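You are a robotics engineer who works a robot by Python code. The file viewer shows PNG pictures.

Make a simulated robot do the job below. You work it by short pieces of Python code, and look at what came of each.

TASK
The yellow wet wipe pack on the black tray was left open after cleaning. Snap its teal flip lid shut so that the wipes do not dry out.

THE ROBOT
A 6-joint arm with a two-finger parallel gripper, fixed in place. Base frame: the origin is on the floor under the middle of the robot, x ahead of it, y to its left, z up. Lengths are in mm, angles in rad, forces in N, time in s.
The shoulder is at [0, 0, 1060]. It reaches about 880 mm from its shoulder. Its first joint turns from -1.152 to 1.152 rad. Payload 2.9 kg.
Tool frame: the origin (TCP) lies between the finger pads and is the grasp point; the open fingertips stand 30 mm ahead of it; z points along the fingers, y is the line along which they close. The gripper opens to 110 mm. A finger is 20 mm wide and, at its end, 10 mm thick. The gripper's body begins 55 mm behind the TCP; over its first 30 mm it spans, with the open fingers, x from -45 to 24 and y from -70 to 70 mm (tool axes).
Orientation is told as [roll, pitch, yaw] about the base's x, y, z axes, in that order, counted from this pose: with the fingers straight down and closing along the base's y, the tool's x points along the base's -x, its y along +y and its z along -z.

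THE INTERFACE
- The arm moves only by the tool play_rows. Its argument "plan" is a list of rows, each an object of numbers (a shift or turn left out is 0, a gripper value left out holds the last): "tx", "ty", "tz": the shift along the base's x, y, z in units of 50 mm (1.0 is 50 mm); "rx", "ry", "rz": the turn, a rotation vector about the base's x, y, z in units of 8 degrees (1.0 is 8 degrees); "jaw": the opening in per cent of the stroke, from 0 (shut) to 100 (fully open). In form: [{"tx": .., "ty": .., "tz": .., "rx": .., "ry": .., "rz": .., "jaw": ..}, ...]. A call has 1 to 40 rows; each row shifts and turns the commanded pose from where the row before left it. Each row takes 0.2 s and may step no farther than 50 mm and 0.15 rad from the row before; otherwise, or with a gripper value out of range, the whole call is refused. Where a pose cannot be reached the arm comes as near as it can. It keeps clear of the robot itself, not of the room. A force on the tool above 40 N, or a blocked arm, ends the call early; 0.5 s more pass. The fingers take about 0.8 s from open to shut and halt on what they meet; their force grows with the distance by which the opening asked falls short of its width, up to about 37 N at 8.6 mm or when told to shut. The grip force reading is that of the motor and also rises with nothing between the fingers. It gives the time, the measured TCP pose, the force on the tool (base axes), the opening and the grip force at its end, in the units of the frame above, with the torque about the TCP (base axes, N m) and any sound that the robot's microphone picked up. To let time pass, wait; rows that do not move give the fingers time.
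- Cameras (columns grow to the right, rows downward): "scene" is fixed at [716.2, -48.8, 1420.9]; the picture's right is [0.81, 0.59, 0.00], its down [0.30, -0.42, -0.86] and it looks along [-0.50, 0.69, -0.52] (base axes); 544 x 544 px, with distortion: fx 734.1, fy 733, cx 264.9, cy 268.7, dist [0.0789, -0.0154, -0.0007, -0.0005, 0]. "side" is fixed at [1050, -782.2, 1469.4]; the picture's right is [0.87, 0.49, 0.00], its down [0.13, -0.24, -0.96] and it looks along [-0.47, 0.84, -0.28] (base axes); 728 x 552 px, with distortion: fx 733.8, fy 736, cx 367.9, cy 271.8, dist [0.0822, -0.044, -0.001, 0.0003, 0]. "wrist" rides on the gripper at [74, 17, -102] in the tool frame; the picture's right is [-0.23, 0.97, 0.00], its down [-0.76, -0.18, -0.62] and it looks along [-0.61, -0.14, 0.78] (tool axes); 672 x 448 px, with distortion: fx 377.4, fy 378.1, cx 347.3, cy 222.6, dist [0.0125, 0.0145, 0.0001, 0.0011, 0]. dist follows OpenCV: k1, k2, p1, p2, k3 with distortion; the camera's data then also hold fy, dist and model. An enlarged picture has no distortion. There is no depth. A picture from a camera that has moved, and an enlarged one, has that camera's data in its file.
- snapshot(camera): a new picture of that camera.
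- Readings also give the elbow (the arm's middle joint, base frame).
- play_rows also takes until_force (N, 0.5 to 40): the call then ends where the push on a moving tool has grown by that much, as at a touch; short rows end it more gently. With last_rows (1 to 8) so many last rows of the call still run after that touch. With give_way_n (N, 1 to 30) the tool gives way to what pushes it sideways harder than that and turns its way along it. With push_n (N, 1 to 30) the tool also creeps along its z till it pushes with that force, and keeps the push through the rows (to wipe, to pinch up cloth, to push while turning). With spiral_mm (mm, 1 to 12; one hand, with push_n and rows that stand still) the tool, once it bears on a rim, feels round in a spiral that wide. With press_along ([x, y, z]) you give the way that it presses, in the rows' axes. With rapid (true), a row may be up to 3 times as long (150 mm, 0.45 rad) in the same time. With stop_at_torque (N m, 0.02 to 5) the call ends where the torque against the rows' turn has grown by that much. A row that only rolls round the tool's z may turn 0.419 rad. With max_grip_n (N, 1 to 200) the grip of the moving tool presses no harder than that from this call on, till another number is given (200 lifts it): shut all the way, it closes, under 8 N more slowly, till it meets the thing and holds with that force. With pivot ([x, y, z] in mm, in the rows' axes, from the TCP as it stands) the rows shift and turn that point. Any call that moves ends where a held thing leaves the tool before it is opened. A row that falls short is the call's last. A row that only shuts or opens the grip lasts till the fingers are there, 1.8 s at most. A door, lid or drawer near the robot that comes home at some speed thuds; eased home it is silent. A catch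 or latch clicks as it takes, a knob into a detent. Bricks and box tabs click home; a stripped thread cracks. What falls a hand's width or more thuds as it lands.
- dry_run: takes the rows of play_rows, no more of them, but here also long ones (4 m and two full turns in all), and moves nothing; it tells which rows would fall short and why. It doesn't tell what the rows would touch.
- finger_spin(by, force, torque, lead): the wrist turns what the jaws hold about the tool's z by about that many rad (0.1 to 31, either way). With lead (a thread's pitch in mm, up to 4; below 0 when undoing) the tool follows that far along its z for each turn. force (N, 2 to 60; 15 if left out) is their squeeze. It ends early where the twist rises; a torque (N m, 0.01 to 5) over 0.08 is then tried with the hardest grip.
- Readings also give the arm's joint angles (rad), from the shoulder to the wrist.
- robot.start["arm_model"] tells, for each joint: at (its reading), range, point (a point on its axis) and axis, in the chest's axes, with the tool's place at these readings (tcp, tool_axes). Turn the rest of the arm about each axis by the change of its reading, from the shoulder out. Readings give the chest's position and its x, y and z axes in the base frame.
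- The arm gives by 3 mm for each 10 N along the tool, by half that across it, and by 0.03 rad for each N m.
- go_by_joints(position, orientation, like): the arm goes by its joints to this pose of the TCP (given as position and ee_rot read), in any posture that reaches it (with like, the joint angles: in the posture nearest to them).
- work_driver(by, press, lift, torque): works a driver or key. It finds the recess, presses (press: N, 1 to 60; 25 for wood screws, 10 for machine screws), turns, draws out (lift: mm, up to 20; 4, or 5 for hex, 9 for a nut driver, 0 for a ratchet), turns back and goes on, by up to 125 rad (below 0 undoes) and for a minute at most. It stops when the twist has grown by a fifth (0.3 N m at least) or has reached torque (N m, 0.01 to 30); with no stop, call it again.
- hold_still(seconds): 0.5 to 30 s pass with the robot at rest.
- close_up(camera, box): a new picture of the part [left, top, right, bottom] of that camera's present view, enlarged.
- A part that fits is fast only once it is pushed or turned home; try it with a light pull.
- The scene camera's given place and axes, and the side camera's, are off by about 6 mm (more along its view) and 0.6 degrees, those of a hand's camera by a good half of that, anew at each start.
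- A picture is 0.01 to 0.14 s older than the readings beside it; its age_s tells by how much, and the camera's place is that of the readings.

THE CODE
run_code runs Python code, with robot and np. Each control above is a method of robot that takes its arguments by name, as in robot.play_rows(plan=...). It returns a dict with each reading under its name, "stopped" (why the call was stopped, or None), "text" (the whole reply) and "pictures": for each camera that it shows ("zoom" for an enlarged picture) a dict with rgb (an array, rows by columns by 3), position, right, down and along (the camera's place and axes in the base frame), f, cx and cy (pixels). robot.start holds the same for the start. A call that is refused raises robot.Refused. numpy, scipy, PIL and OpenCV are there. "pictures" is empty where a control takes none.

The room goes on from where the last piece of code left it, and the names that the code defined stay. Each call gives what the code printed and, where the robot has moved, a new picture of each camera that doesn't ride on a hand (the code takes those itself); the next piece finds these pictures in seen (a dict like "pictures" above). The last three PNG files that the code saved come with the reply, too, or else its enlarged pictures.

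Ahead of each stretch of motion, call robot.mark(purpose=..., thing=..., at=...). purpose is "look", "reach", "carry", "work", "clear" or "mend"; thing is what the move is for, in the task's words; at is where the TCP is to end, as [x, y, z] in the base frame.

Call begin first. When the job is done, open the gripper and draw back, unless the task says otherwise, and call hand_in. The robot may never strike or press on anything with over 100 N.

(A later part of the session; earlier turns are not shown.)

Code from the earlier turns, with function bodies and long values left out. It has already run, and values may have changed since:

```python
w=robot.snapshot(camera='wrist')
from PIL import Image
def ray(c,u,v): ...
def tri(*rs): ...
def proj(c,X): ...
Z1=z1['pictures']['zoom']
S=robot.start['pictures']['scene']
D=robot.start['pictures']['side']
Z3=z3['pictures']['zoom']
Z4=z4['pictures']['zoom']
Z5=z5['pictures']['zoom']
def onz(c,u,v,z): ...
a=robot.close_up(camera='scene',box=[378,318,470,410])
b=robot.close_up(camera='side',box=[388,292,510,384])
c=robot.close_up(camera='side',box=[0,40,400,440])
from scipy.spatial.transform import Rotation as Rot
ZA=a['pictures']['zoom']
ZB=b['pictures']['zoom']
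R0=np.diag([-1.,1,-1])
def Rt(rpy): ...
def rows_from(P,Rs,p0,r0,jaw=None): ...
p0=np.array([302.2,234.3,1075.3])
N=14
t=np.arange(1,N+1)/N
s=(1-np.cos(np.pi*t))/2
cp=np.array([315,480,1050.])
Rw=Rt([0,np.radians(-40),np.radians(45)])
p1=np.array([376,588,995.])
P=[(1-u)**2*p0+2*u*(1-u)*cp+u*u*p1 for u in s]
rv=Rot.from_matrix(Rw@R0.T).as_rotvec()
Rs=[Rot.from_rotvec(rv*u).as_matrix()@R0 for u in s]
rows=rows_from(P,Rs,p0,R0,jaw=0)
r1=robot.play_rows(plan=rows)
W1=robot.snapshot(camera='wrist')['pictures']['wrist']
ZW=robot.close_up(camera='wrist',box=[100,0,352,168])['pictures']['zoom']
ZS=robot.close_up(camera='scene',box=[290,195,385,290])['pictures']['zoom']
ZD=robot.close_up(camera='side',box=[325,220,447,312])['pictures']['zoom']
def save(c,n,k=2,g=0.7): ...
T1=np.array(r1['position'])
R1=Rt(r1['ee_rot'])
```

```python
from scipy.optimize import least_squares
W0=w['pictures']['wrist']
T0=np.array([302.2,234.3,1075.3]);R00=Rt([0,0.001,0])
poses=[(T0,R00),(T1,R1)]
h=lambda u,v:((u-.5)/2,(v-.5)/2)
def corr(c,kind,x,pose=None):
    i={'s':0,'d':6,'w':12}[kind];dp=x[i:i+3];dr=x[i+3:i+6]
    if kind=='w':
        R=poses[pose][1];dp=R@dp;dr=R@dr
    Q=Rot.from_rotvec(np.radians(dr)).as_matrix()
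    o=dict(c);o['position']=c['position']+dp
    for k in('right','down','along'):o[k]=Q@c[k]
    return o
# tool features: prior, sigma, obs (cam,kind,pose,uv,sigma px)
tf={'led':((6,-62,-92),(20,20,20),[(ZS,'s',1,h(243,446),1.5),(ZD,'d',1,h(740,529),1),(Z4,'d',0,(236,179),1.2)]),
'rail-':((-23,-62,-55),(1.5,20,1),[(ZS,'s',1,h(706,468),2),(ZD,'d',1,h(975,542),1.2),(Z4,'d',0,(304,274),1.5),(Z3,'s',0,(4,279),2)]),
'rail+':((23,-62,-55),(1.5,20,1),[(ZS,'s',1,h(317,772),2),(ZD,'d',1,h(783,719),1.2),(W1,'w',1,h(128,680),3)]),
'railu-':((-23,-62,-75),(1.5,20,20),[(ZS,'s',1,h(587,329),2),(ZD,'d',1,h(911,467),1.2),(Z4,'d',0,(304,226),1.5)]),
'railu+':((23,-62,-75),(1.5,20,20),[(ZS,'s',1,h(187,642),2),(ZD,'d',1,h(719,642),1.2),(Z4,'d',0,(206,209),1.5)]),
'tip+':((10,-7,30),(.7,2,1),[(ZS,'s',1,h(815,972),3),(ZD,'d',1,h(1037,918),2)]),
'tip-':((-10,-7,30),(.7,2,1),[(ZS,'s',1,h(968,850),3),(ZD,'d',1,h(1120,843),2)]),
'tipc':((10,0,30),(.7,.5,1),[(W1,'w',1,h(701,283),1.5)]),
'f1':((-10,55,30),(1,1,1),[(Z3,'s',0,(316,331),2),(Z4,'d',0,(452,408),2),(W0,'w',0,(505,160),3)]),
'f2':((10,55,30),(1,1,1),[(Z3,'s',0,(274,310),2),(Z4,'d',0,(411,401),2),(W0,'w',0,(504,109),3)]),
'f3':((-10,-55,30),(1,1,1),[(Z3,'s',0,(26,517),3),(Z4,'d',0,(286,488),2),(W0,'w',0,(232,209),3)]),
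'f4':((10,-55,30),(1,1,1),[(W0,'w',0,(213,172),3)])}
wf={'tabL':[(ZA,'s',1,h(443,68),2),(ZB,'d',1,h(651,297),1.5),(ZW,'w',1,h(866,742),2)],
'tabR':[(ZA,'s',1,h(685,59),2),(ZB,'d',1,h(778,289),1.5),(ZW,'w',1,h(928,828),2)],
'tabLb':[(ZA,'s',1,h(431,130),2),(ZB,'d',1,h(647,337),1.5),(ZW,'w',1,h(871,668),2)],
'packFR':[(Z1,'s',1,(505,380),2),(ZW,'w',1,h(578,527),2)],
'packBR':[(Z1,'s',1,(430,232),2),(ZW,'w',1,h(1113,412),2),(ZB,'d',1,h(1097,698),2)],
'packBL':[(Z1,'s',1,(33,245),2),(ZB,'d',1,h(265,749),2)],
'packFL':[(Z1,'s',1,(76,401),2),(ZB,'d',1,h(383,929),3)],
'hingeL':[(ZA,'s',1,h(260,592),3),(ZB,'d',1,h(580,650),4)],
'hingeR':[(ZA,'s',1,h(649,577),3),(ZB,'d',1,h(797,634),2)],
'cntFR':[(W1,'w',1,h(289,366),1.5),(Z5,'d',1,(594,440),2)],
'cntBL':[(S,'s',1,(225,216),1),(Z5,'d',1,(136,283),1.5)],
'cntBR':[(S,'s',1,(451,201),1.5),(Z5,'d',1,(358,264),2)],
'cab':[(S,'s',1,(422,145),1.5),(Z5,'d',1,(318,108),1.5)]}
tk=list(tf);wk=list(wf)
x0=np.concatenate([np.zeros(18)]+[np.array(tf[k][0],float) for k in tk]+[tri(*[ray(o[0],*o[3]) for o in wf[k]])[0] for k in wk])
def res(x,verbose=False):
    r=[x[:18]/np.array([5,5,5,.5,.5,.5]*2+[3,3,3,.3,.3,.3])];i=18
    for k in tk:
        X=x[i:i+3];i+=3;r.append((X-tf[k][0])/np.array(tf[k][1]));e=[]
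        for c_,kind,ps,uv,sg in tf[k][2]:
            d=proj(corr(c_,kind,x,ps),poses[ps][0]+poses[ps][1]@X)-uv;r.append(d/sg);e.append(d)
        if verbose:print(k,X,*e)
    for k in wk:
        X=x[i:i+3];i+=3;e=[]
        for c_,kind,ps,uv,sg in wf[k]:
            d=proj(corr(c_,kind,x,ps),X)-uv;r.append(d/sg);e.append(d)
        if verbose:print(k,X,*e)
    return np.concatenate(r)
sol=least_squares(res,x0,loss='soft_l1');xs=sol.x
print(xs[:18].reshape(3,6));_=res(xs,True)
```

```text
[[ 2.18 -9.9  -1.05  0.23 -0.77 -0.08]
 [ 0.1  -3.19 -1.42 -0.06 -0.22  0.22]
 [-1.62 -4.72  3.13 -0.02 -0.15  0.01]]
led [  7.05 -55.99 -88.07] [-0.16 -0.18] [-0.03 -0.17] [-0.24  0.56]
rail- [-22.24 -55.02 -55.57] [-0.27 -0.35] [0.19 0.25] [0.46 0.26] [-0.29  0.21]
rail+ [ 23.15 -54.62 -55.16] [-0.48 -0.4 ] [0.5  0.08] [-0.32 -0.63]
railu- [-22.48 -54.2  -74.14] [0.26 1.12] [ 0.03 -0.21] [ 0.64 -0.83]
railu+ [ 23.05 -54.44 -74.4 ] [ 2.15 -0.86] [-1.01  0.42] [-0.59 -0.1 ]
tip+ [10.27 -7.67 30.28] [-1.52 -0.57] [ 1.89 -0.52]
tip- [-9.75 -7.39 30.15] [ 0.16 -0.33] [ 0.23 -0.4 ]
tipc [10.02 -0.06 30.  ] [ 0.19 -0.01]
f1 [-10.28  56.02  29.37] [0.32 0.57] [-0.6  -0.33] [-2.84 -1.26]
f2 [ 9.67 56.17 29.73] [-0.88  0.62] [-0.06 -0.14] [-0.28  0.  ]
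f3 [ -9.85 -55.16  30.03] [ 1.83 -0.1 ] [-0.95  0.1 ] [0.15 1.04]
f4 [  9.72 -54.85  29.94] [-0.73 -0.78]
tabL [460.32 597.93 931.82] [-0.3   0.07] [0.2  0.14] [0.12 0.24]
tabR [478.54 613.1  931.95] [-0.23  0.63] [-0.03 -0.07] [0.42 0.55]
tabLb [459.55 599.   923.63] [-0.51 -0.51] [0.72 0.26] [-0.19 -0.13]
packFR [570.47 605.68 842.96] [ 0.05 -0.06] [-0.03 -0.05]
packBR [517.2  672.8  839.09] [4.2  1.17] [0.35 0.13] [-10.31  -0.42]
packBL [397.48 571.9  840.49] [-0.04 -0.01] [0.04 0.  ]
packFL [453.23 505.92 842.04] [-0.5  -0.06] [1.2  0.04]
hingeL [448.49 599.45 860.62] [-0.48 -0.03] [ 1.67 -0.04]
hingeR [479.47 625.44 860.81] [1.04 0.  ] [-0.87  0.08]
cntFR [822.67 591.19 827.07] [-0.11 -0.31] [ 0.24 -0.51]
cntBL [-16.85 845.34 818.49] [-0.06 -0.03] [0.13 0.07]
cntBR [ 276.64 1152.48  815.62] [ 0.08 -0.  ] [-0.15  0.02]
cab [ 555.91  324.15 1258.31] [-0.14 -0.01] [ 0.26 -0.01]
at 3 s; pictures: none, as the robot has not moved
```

```python
H=np.array([464.0,612.4,860.7]);az=np.radians(40.1)
A=np.array([np.cos(az),np.sin(az),0]);Nn=np.array([np.sin(az),-np.cos(az),0]);U=np.array([0,0,1.])
B=np.stack([A,Nn,U],1)
loc=lambda X:B.T@(np.asarray(X)-H)
wor=lambda l:H+B@np.asarray(l,float)
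cA=corr(ZA,'s',xs);cB=corr(ZB,'d',xs);cW=corr(ZW,'w',xs,1)
for z in (858,860,862):
    print(z,'flange front',loc(onz(cA,*h(620,1045),z)),loc(onz(cW,*h(360,290),z)),loc(onz(cB,*h(790,797),z)))
    print(z,'ring front top',loc(onz(cA,*h(610,968),z)),loc(onz(cW,*h(400,268),z)))
    print(z,'flange sides',loc(onz(cA,*h(120,820),z)),loc(onz(cA,*h(945,790),z)),loc(onz(cW,*h(700,452),z)))
# lid's back: logo on the middle plane
for nm,q in (('logo',(939,369)),('T',(925,620))):
    p,d=ray(cW,*h(*q));tt=-(p-H)@A/(d@A);print(nm,loc(p+tt*d))
th=np.radians(83);nrm=B@np.array([0,np.sin(th),-np.cos(th)])
for q in [(130,350),(885,360),(560,140)]:
    p,d=ray(cA,*h(*q));tt=-(p-H)@nrm/(d@nrm);print('lid edge',loc(p+tt*d))
tipl=np.array([10,0,30.])
print('tip now',loc(T1+R1@tipl))
```

```text
858 flange front [-0.17 65.68 -2.7 ] [-0.33 65.65 -2.7 ] [-1.5 66.9 -2.7]
858 ring front top [ 1.73 54.87 -2.7 ] [-2.56 59.53 -2.7 ]
858 flange sides [-40.94  30.81  -2.7 ] [41.86 30.92 -2.7 ] [42.36 41.45 -2.7 ]
860 flange front [-1.01 67.86 -0.7 ] [-2.74 64.38 -0.7 ] [-2.97 71.43 -0.7 ]
860 ring front top [ 0.88 57.09 -0.7 ] [-4.93 58.33 -0.7 ]
860 flange sides [-41.64  33.11  -0.7 ] [40.87 33.22 -0.7 ] [39.45 40.47 -0.7 ]
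862 flange front [-1.86 70.03  1.3 ] [-5.14 63.11  1.3 ] [-4.45 75.95  1.3 ]
862 ring front top [ 0.03 59.3   1.3 ] [-7.31 57.13  1.3 ]
862 flange sides [-42.34  35.41   1.3 ] [39.87 35.52  1.3 ] [36.53 39.49  1.3 ]
logo [ 0.   -1.22 21.75]
T [ 0.    3.82 52.02]
lid edge [-38.01   4.27  34.79]
lid edge [38.95  3.67 29.89]
lid edge [ 0.94  7.52 61.24]
tip now [-70.37 -39.46 106.91]
at 3 s; pictures: none, as the robot has not moved
```

```python
Rk=Rt([0,np.radians(-40),np.radians(41)])
l0=loc(T1+R1@tipl);l1=np.array([0,-17,51.]);lc=np.array([-8,-38,55.])
N=8;t=np.arange(1,N+1)/N;s=(1-np.cos(np.pi*t))/2
rv=Rot.from_matrix(Rk@R1.T).as_rotvec()
Rs=[Rot.from_rotvec(rv*u).as_matrix()@R1 for u in s]
L=[(1-u)**2*l0+2*u*(1-u)*lc+u*u*l1 for u in s]
P=[wor(l)-R@tipl for l,R in zip(L,Rs)]
rows=rows_from(P,Rs,T1,R1)
arc=[np.array([0,r*np.cos(f)-8,r*np.sin(f)]) for f,r in zip(np.radians(np.linspace(90,0,10)),np.linspace(51,57,10))]
rows2=rows_from([wor(l)-Rk@tipl for l in arc],[Rk]*10,P[-1],Rk)
dr=robot.dry_run(plan=rows+rows2)['text'];print(dr)
if 'every row' in dr:
    robot.mark(purpose='reach',thing='teal flip lid of the wet wipe pack',at=P[-1].tolist())
    r2=robot.play_rows(plan=rows);print(r2['text'])
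    T2=np.array(r2['position']);R2=Rt(r2['ee_rot']);print('tip',loc(T2+R2@tipl))
    W2=robot.snapshot(camera='wrist')['pictures']['wrist'];save(W2,'w.png')
    ZS2=robot.close_up(camera='scene',box=[340,280,510,450])['pictures']['zoom'];save(ZS2,'a.png')
    poses.append((T2,R2))
    print(2*proj(corr(W2,'w',xs,2),[[460.32,597.93,931.82],[448.49,599.45,860.62],[479.47,625.44,860.81]])+.5)
```

```text
every row is in reach
time: 5.2
position: [443.5, 616.8, 939.7]
ee_rot: [-0.004, -0.696, 0.715]
contact_force: [-0.5, -0.4, 0.3]
wrist_torque: [0.02, 0.01, 0.0]
opening: 0.0
finger_force: 28.7
joint angles: [-1.018, 1.103, 0.0, 0.904, 0.22, 0.452, 0.138]
elbow: [178.9, 291.4, 1197.2]
joints allow a turn about the tool's z of: [2.793, -3.142]
chest position: [0.1, -0.1, 1059.8]
chest axes: [[1.0, 0.0, 0.0], [0.0, 1.0, 0.0], [0.0, 0.0, 1.0]]
tip [ -1.29 -16.63  49.57]
[[568.79 402.33]
 [558.04  -2.6 ]
 [617.86 133.11]]
at 5 s; pictures: scene, side, w.png, a.png
```

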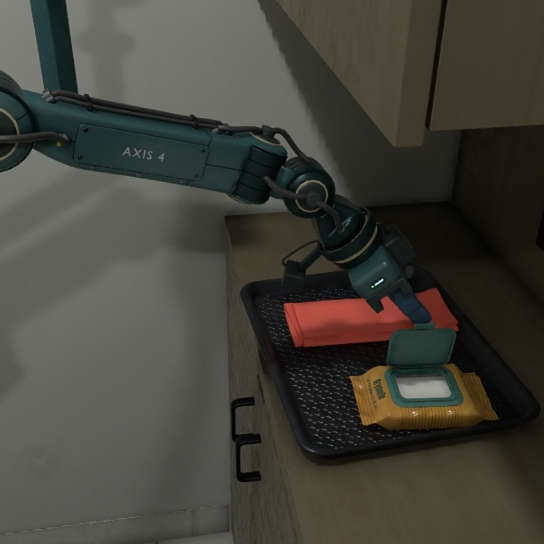

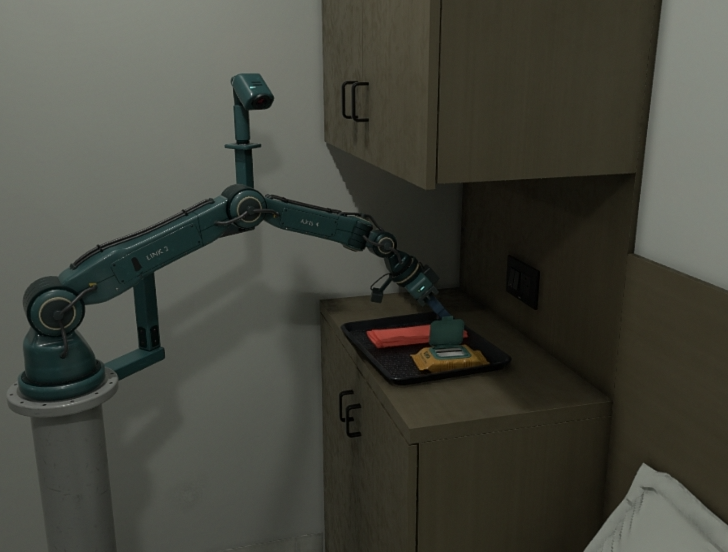

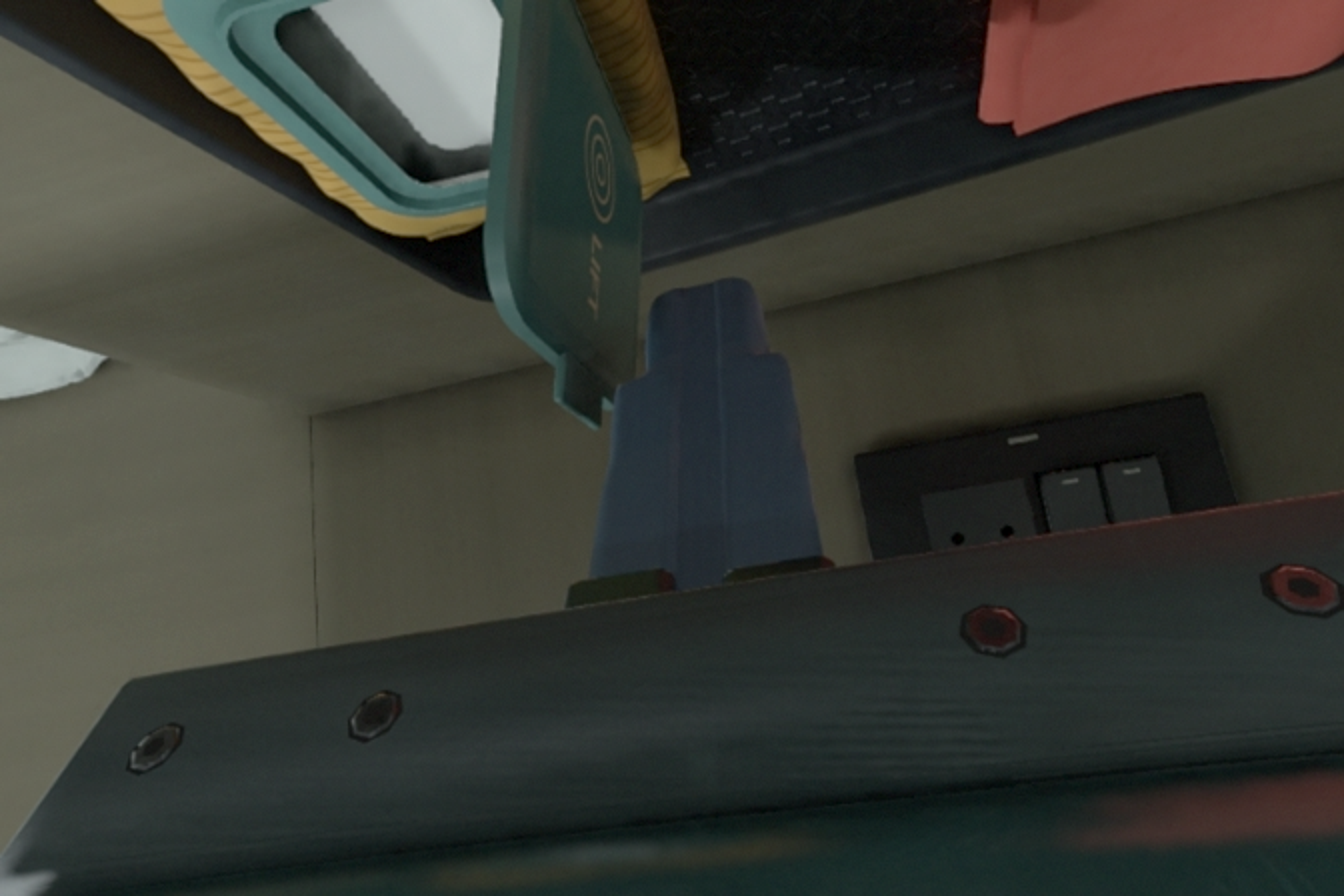

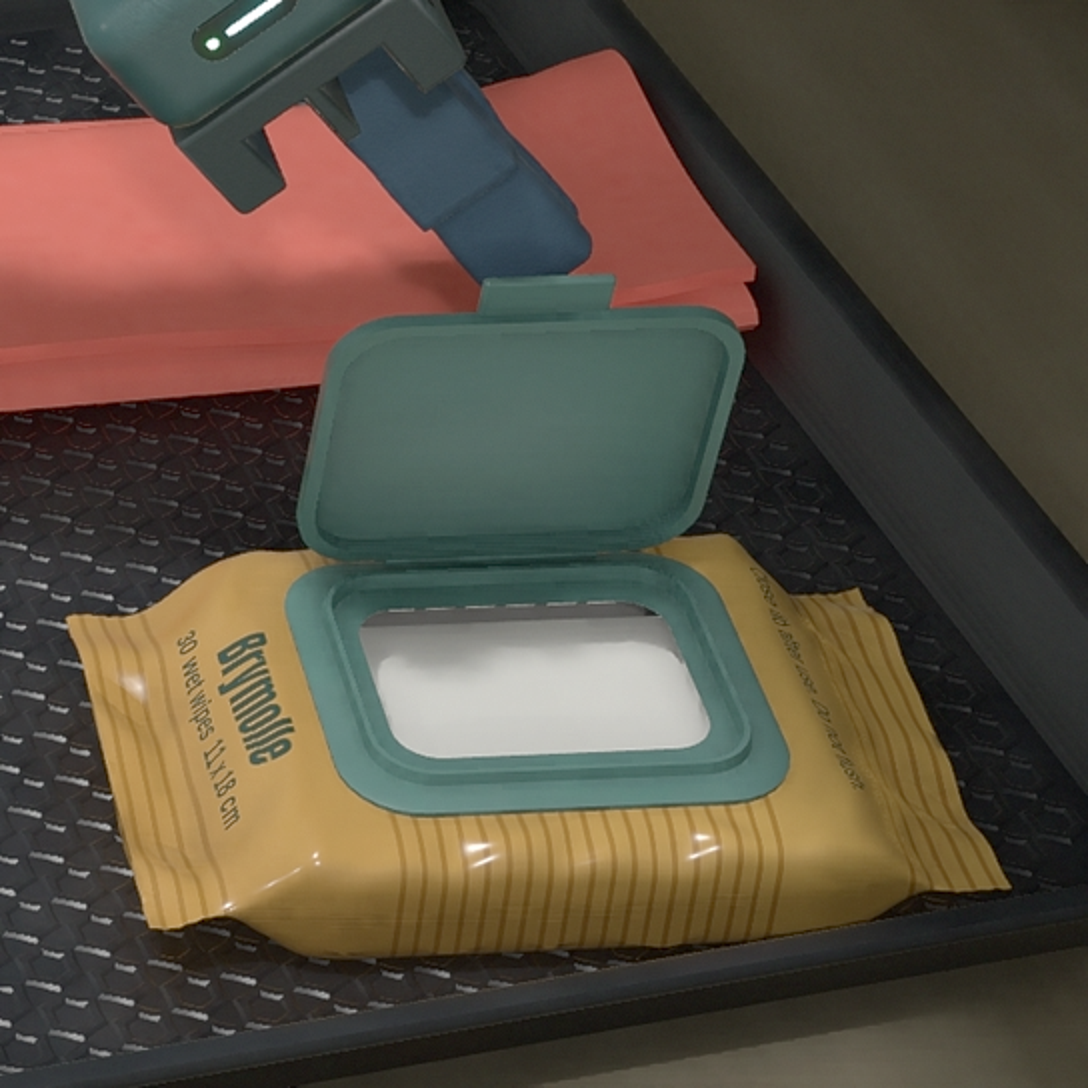

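```python
l0=loc(T2+R2@tipl)
f=np.radians(np.linspace(90,12,60));rr=np.linspace(51,59,60)
path=np.vstack([l0,np.stack([np.zeros(60),1+rr*np.cos(f)-8,rr*np.sin(f)],1)])
sl=np.r_[0,np.cumsum(np.linalg.norm(np.diff(path,axis=0),axis=1))]
wts=np.array([4,8,10,10,10,10,10,9,7,5,3.]);ss=np.cumsum(wts)/wts.sum()*sl[-1]
L=np.stack([np.interp(ss,sl,path[:,i]) for i in range(3)],1)
P=[wor(l)-R2@tipl for l in L]
robot.mark(purpose='work',thing='teal flip lid of the wet wipe pack',at=(wor([0,52,2])-R2@tipl).tolist())
r3=robot.play_rows(plan=rows_from(P,[R2]*len(P),T2,R2));print(r3['text'])
T3=np.array(r3['position']);R3=Rt(r3['ee_rot']);print('tip',loc(T3+R3@tipl))
save(robot.close_up(camera='side',box=[388,292,510,384])['pictures']['zoom'],'a.png')
if r3['stopped'] is None and np.linalg.norm(r3['contact_force'])<5:
    st=[2.5,2,1.5]+[1]*12
    rows=[dict(tx=float(Nn[0]*(.3 if i<3 else 0)/50),ty=float(Nn[1]*(.3 if i<3 else 0)/50),tz=-d/50) for i,d in enumerate(st)]
    r4=robot.play_rows(plan=rows,until_force=14);print(r4['text'])
    T4=np.array(r4['position']);R4=Rt(r4['ee_rot']);print('tip',loc(T4+R4@tipl))
    save(robot.close_up(camera='side',box=[388,292,510,384])['pictures']['zoom'],'b.png')
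save(robot.snapshot(camera='wrist')['pictures']['wrist'],'w.png')
```

```text
time: 7.7
position: [488.2, 566.1, 903.4]
ee_rot: [-0.005, -0.697, 0.714]
contact_force: [0.0, 0.4, 0.3]
wrist_torque: [0.02, 0.0, 0.01]
opening: 0.0
finger_force: 29.1
joint angles: [-0.904, 1.105, 0.0, 1.03, 0.134, 0.318, 0.105]
elbow: [211.7, 269.5, 1198.3]
joints allow a turn about the tool's z of: [2.793, -2.967]
chest position: [0.1, -0.1, 1059.8]
chest axes: [[1.0, 0.0, 0.0], [0.0, 1.0, 0.0], [0.0, 0.0, 1.0]]
tip [ 0.28 50.99 13.28]
time: 10.9
position: [488.4, 566.6, 891.6]
ee_rot: [-0.005, -0.707, 0.714]
contact_force: [-1.2, -2.2, 10.1]
wrist_torque: [0.0, -0.06, -0.02]
opening: 0.0
finger_force: 29.0
joint angles: [-0.906, 1.124, 0.0, 1.031, 0.134, 0.29, 0.108]
elbow: [213.3, 269.7, 1191.2]
joints allow a turn about the tool's z of: [2.793, -2.967]
chest position: [-0.0, -0.3, 1059.8]
chest axes: [[1.0, 0.0, 0.0001], [0.0, 1.0, 0.0002], [-0.0001, -0.0002, 1.0]]
heard: click
tip [ 1.05 50.73  1.6 ]
at 11 s; pictures: scene, side, a.png, b.png, w.png
```

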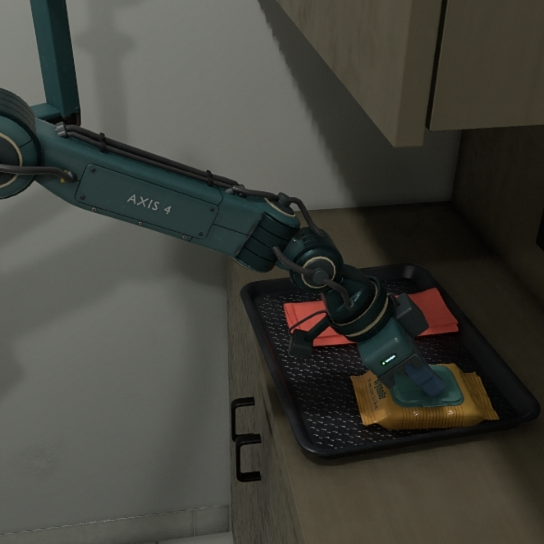

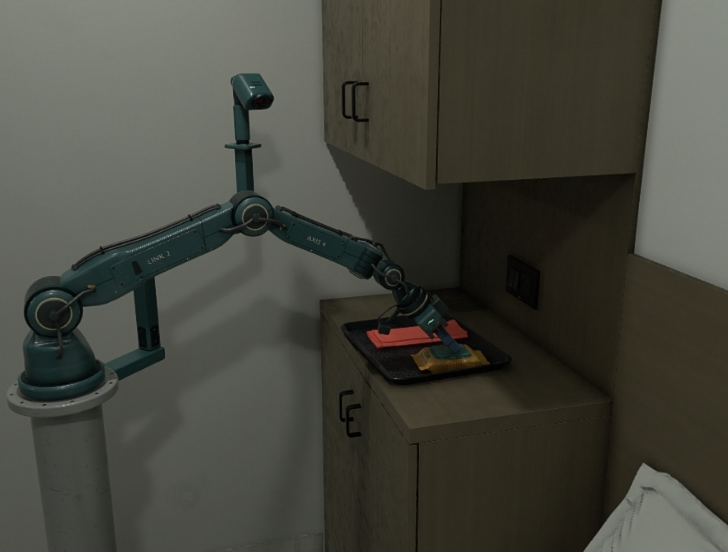

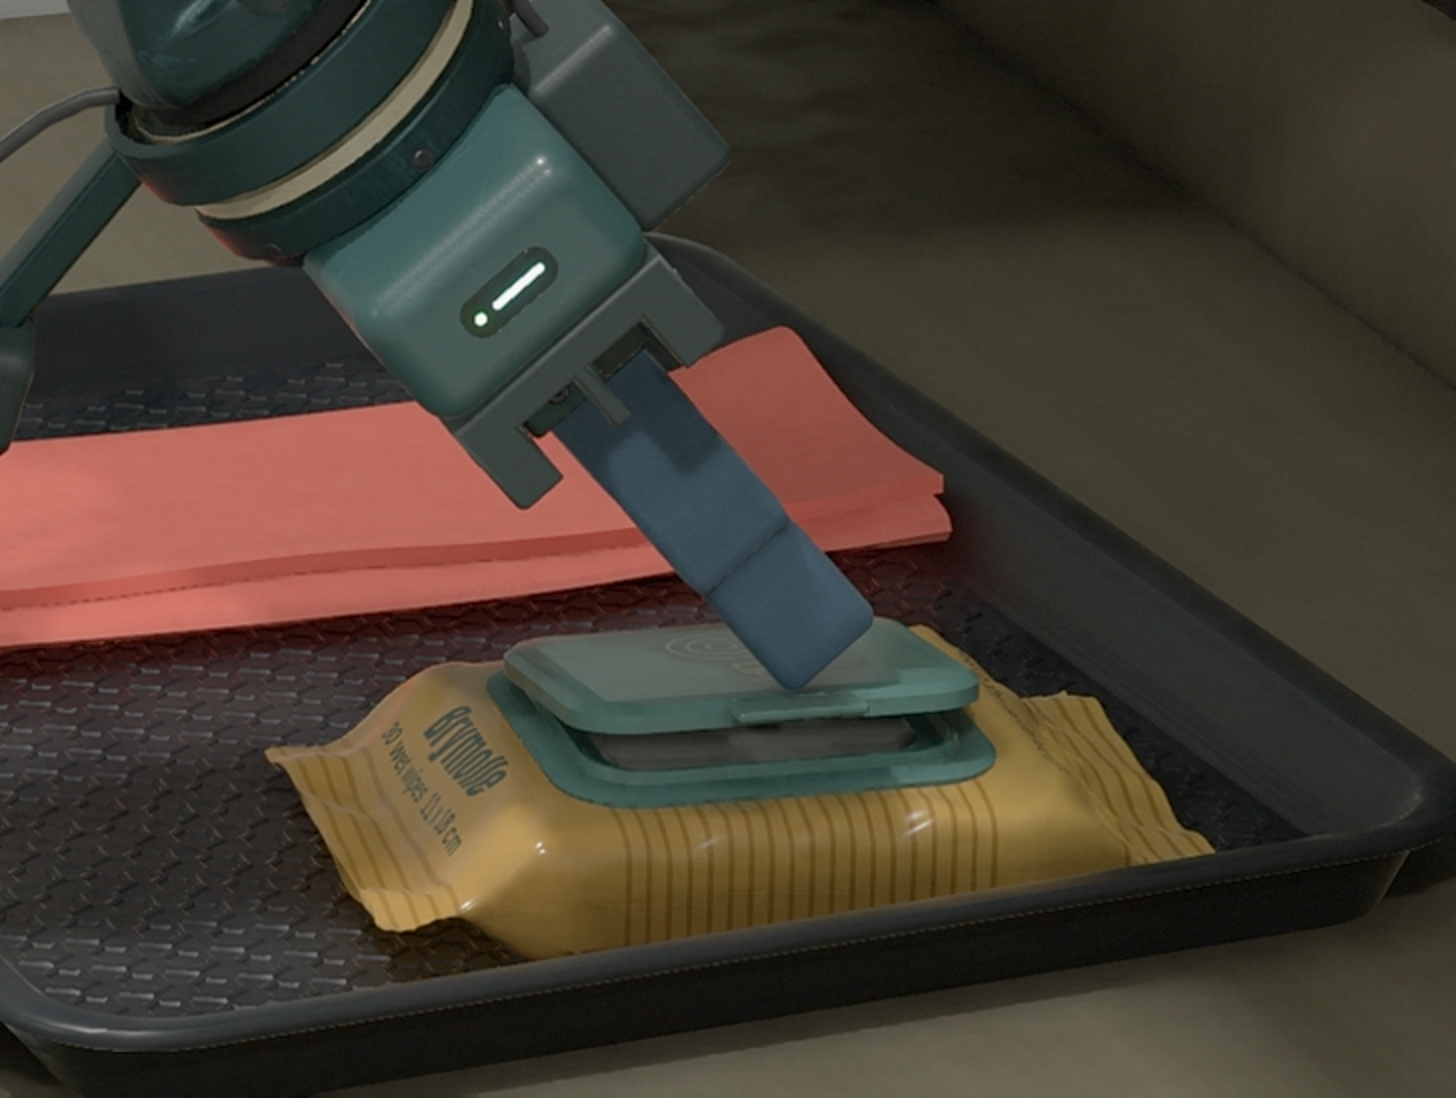

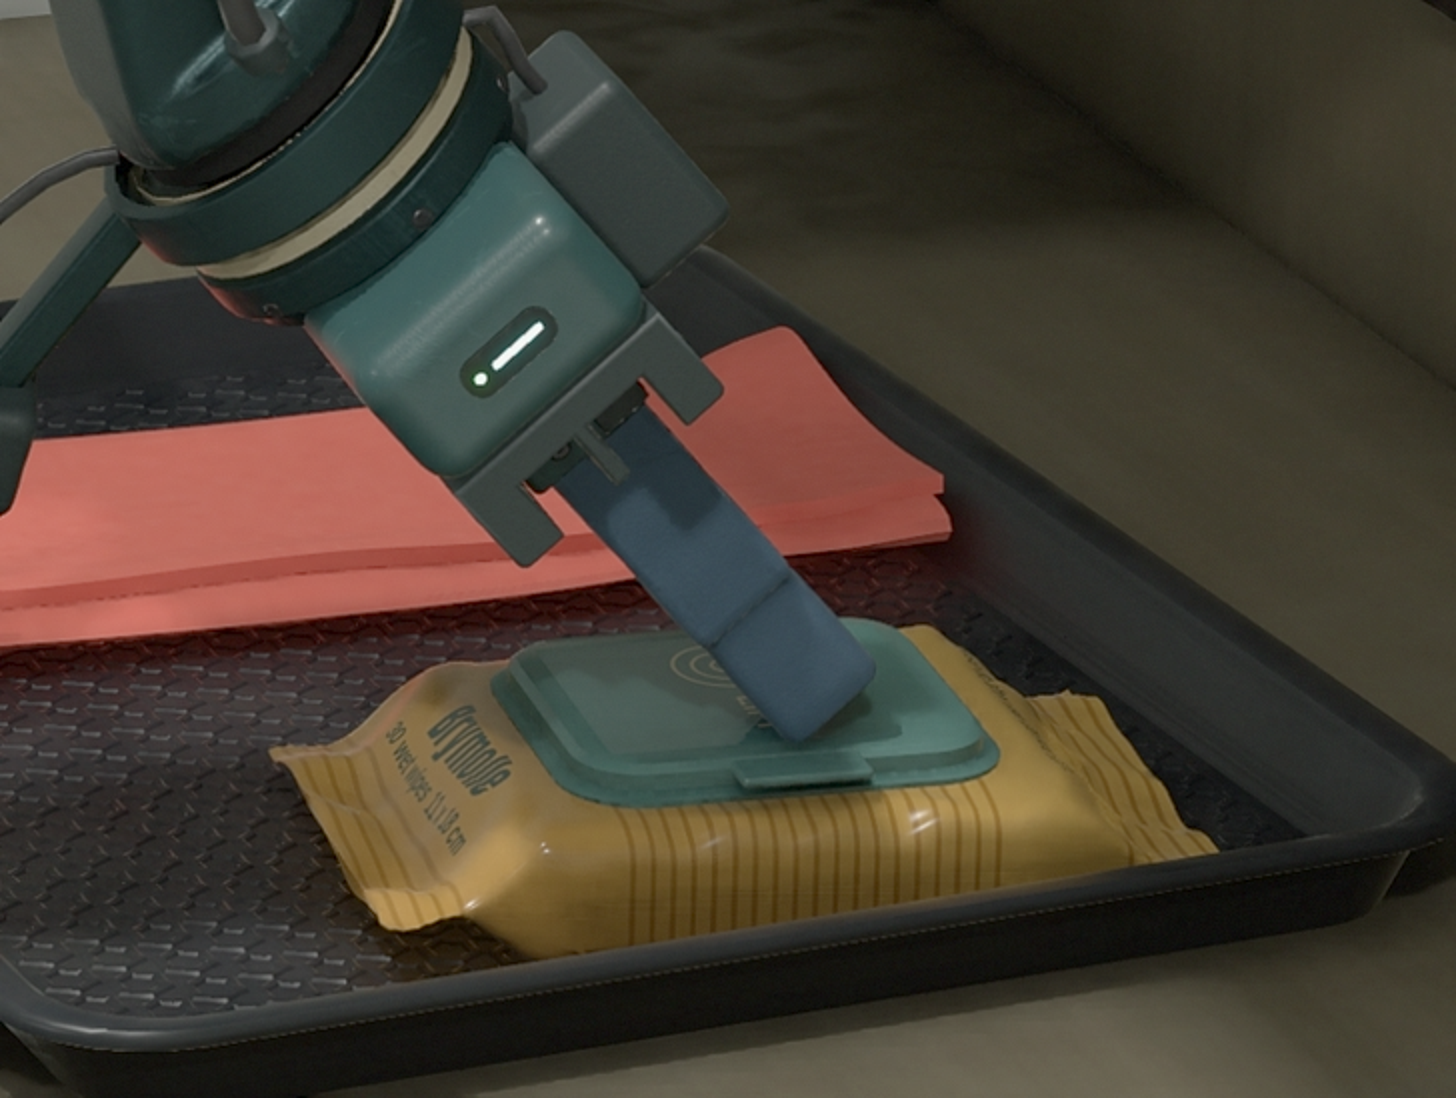

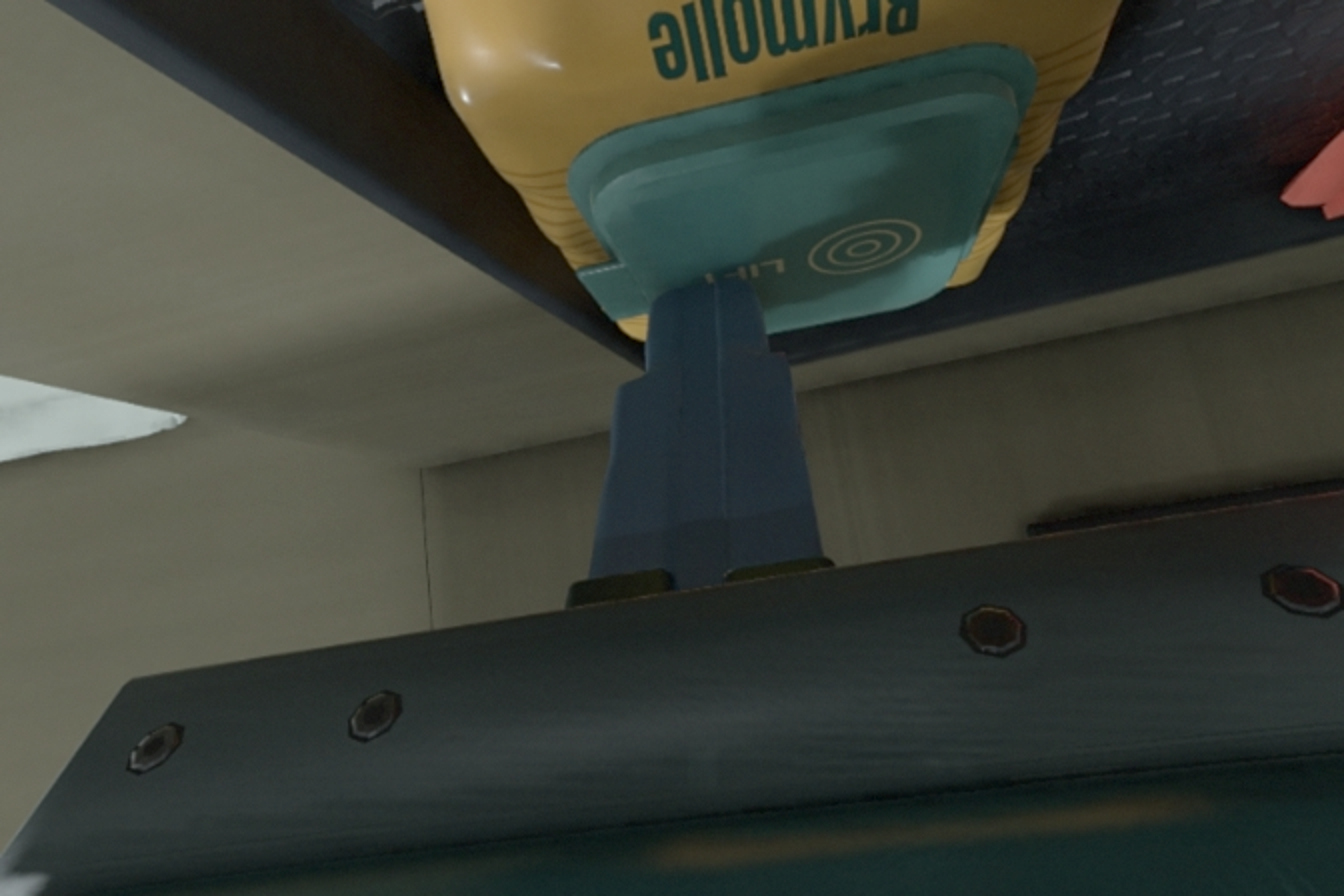

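```python
rad=np.array([T4[0],T4[1],0]);rad/=np.linalg.norm(rad)
pe=T4-120*rad+np.array([0,0,125.]);pc=T4+np.array([0,0,80.])
N=9;t=np.arange(1,N+1)/N;s=(1-np.cos(np.pi*t))/2
P=[(1-u)**2*T4+2*u*(1-u)*pc+u*u*pe for u in s]
rows=rows_from(P,[R4]*N,T4,R4)
for r in rows[2:]: r['jaw']=100
dr=robot.dry_run(plan=rows)['text'];print(dr)
if 'every row' in dr:
    robot.mark(purpose='clear',thing='teal flip lid of the wet wipe pack',at=pe.tolist())
    r5=robot.play_rows(plan=rows);print(r5['text'])
    save(robot.close_up(camera='side',box=[388,292,510,384])['pictures']['zoom'],'a.png')
    save(robot.close_up(camera='scene',box=[340,300,510,470])['pictures']['zoom'],'b.png')
```

```text
every row is in reach
time: 13.1
position: [409.7, 475.9, 1010.5]
ee_rot: [-0.002, -0.695, 0.715]
contact_force: [0.1, -0.1, 1.0]
wrist_torque: [0.0, 0.02, 0.0]
opening: 110.1
finger_force: 0.1
joint angles: [-0.916, 0.634, 0.0, 1.618, 0.134, 0.204, 0.129]
elbow: [147.2, 191.6, 1339.6]
joints allow a turn about the tool's z of: [2.793, -3.142]
chest position: [0.1, -0.1, 1059.8]
chest axes: [[1.0, 0.0, 0.0], [0.0, 1.0, 0.0], [0.0, 0.0, 1.0]]
at 13 s; pictures: scene, side, a.png, b.png
```

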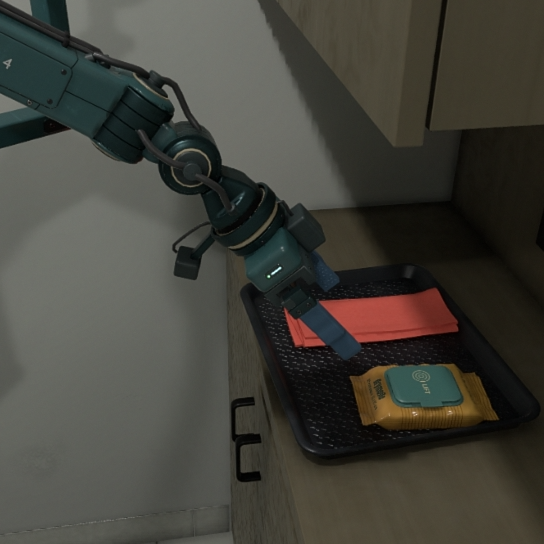

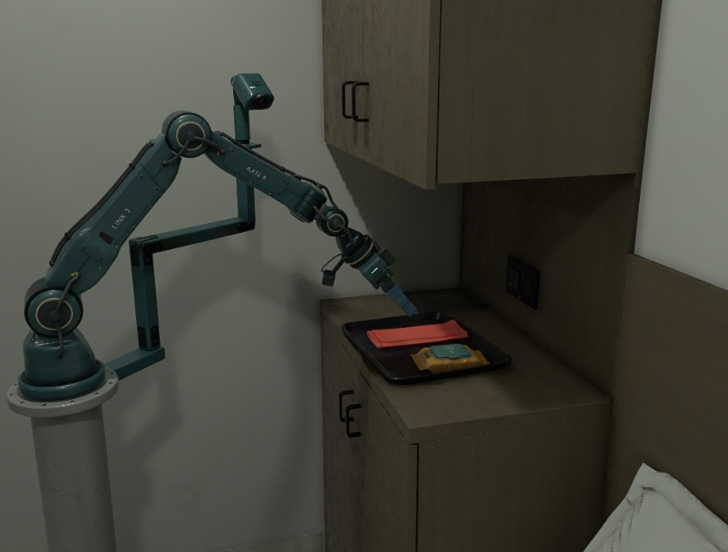

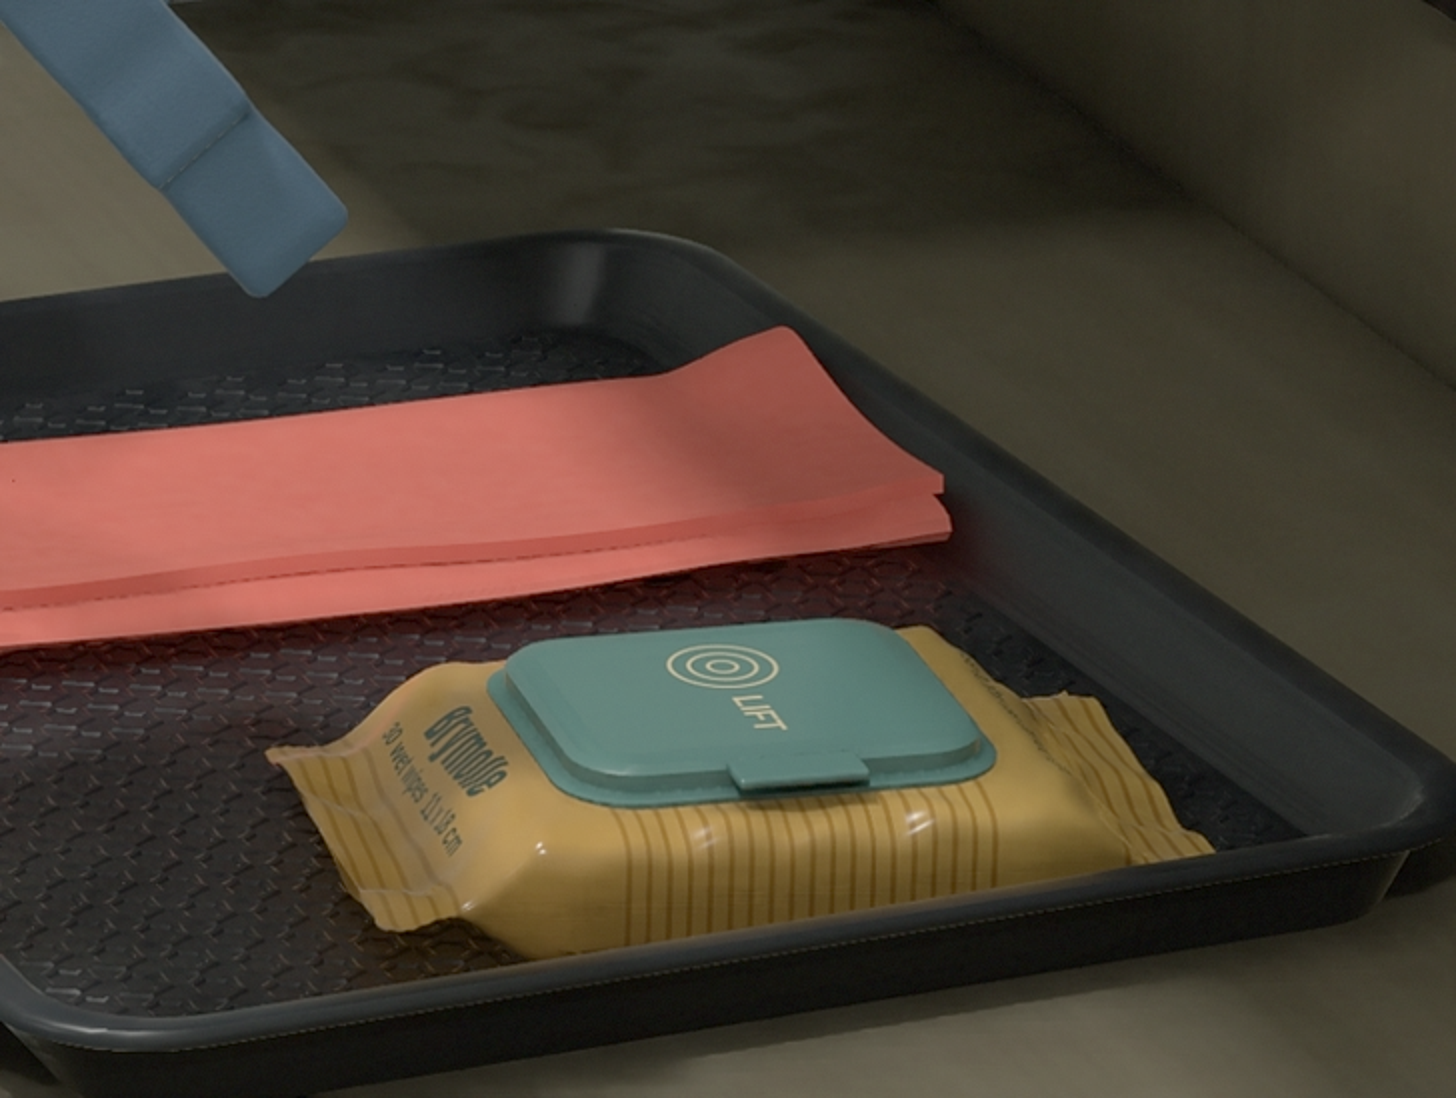

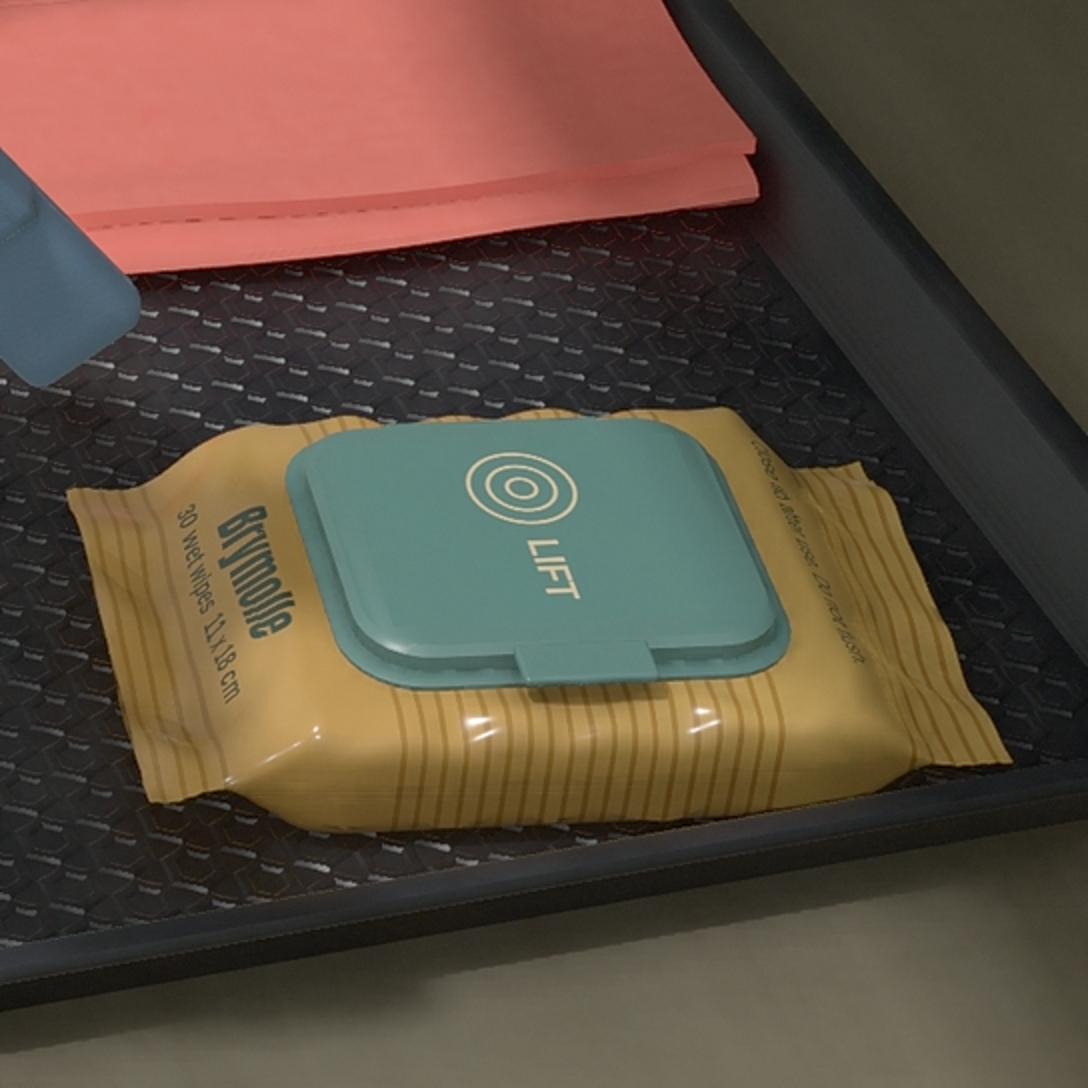

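Request:
hand_in()

```text
Handed in.
```

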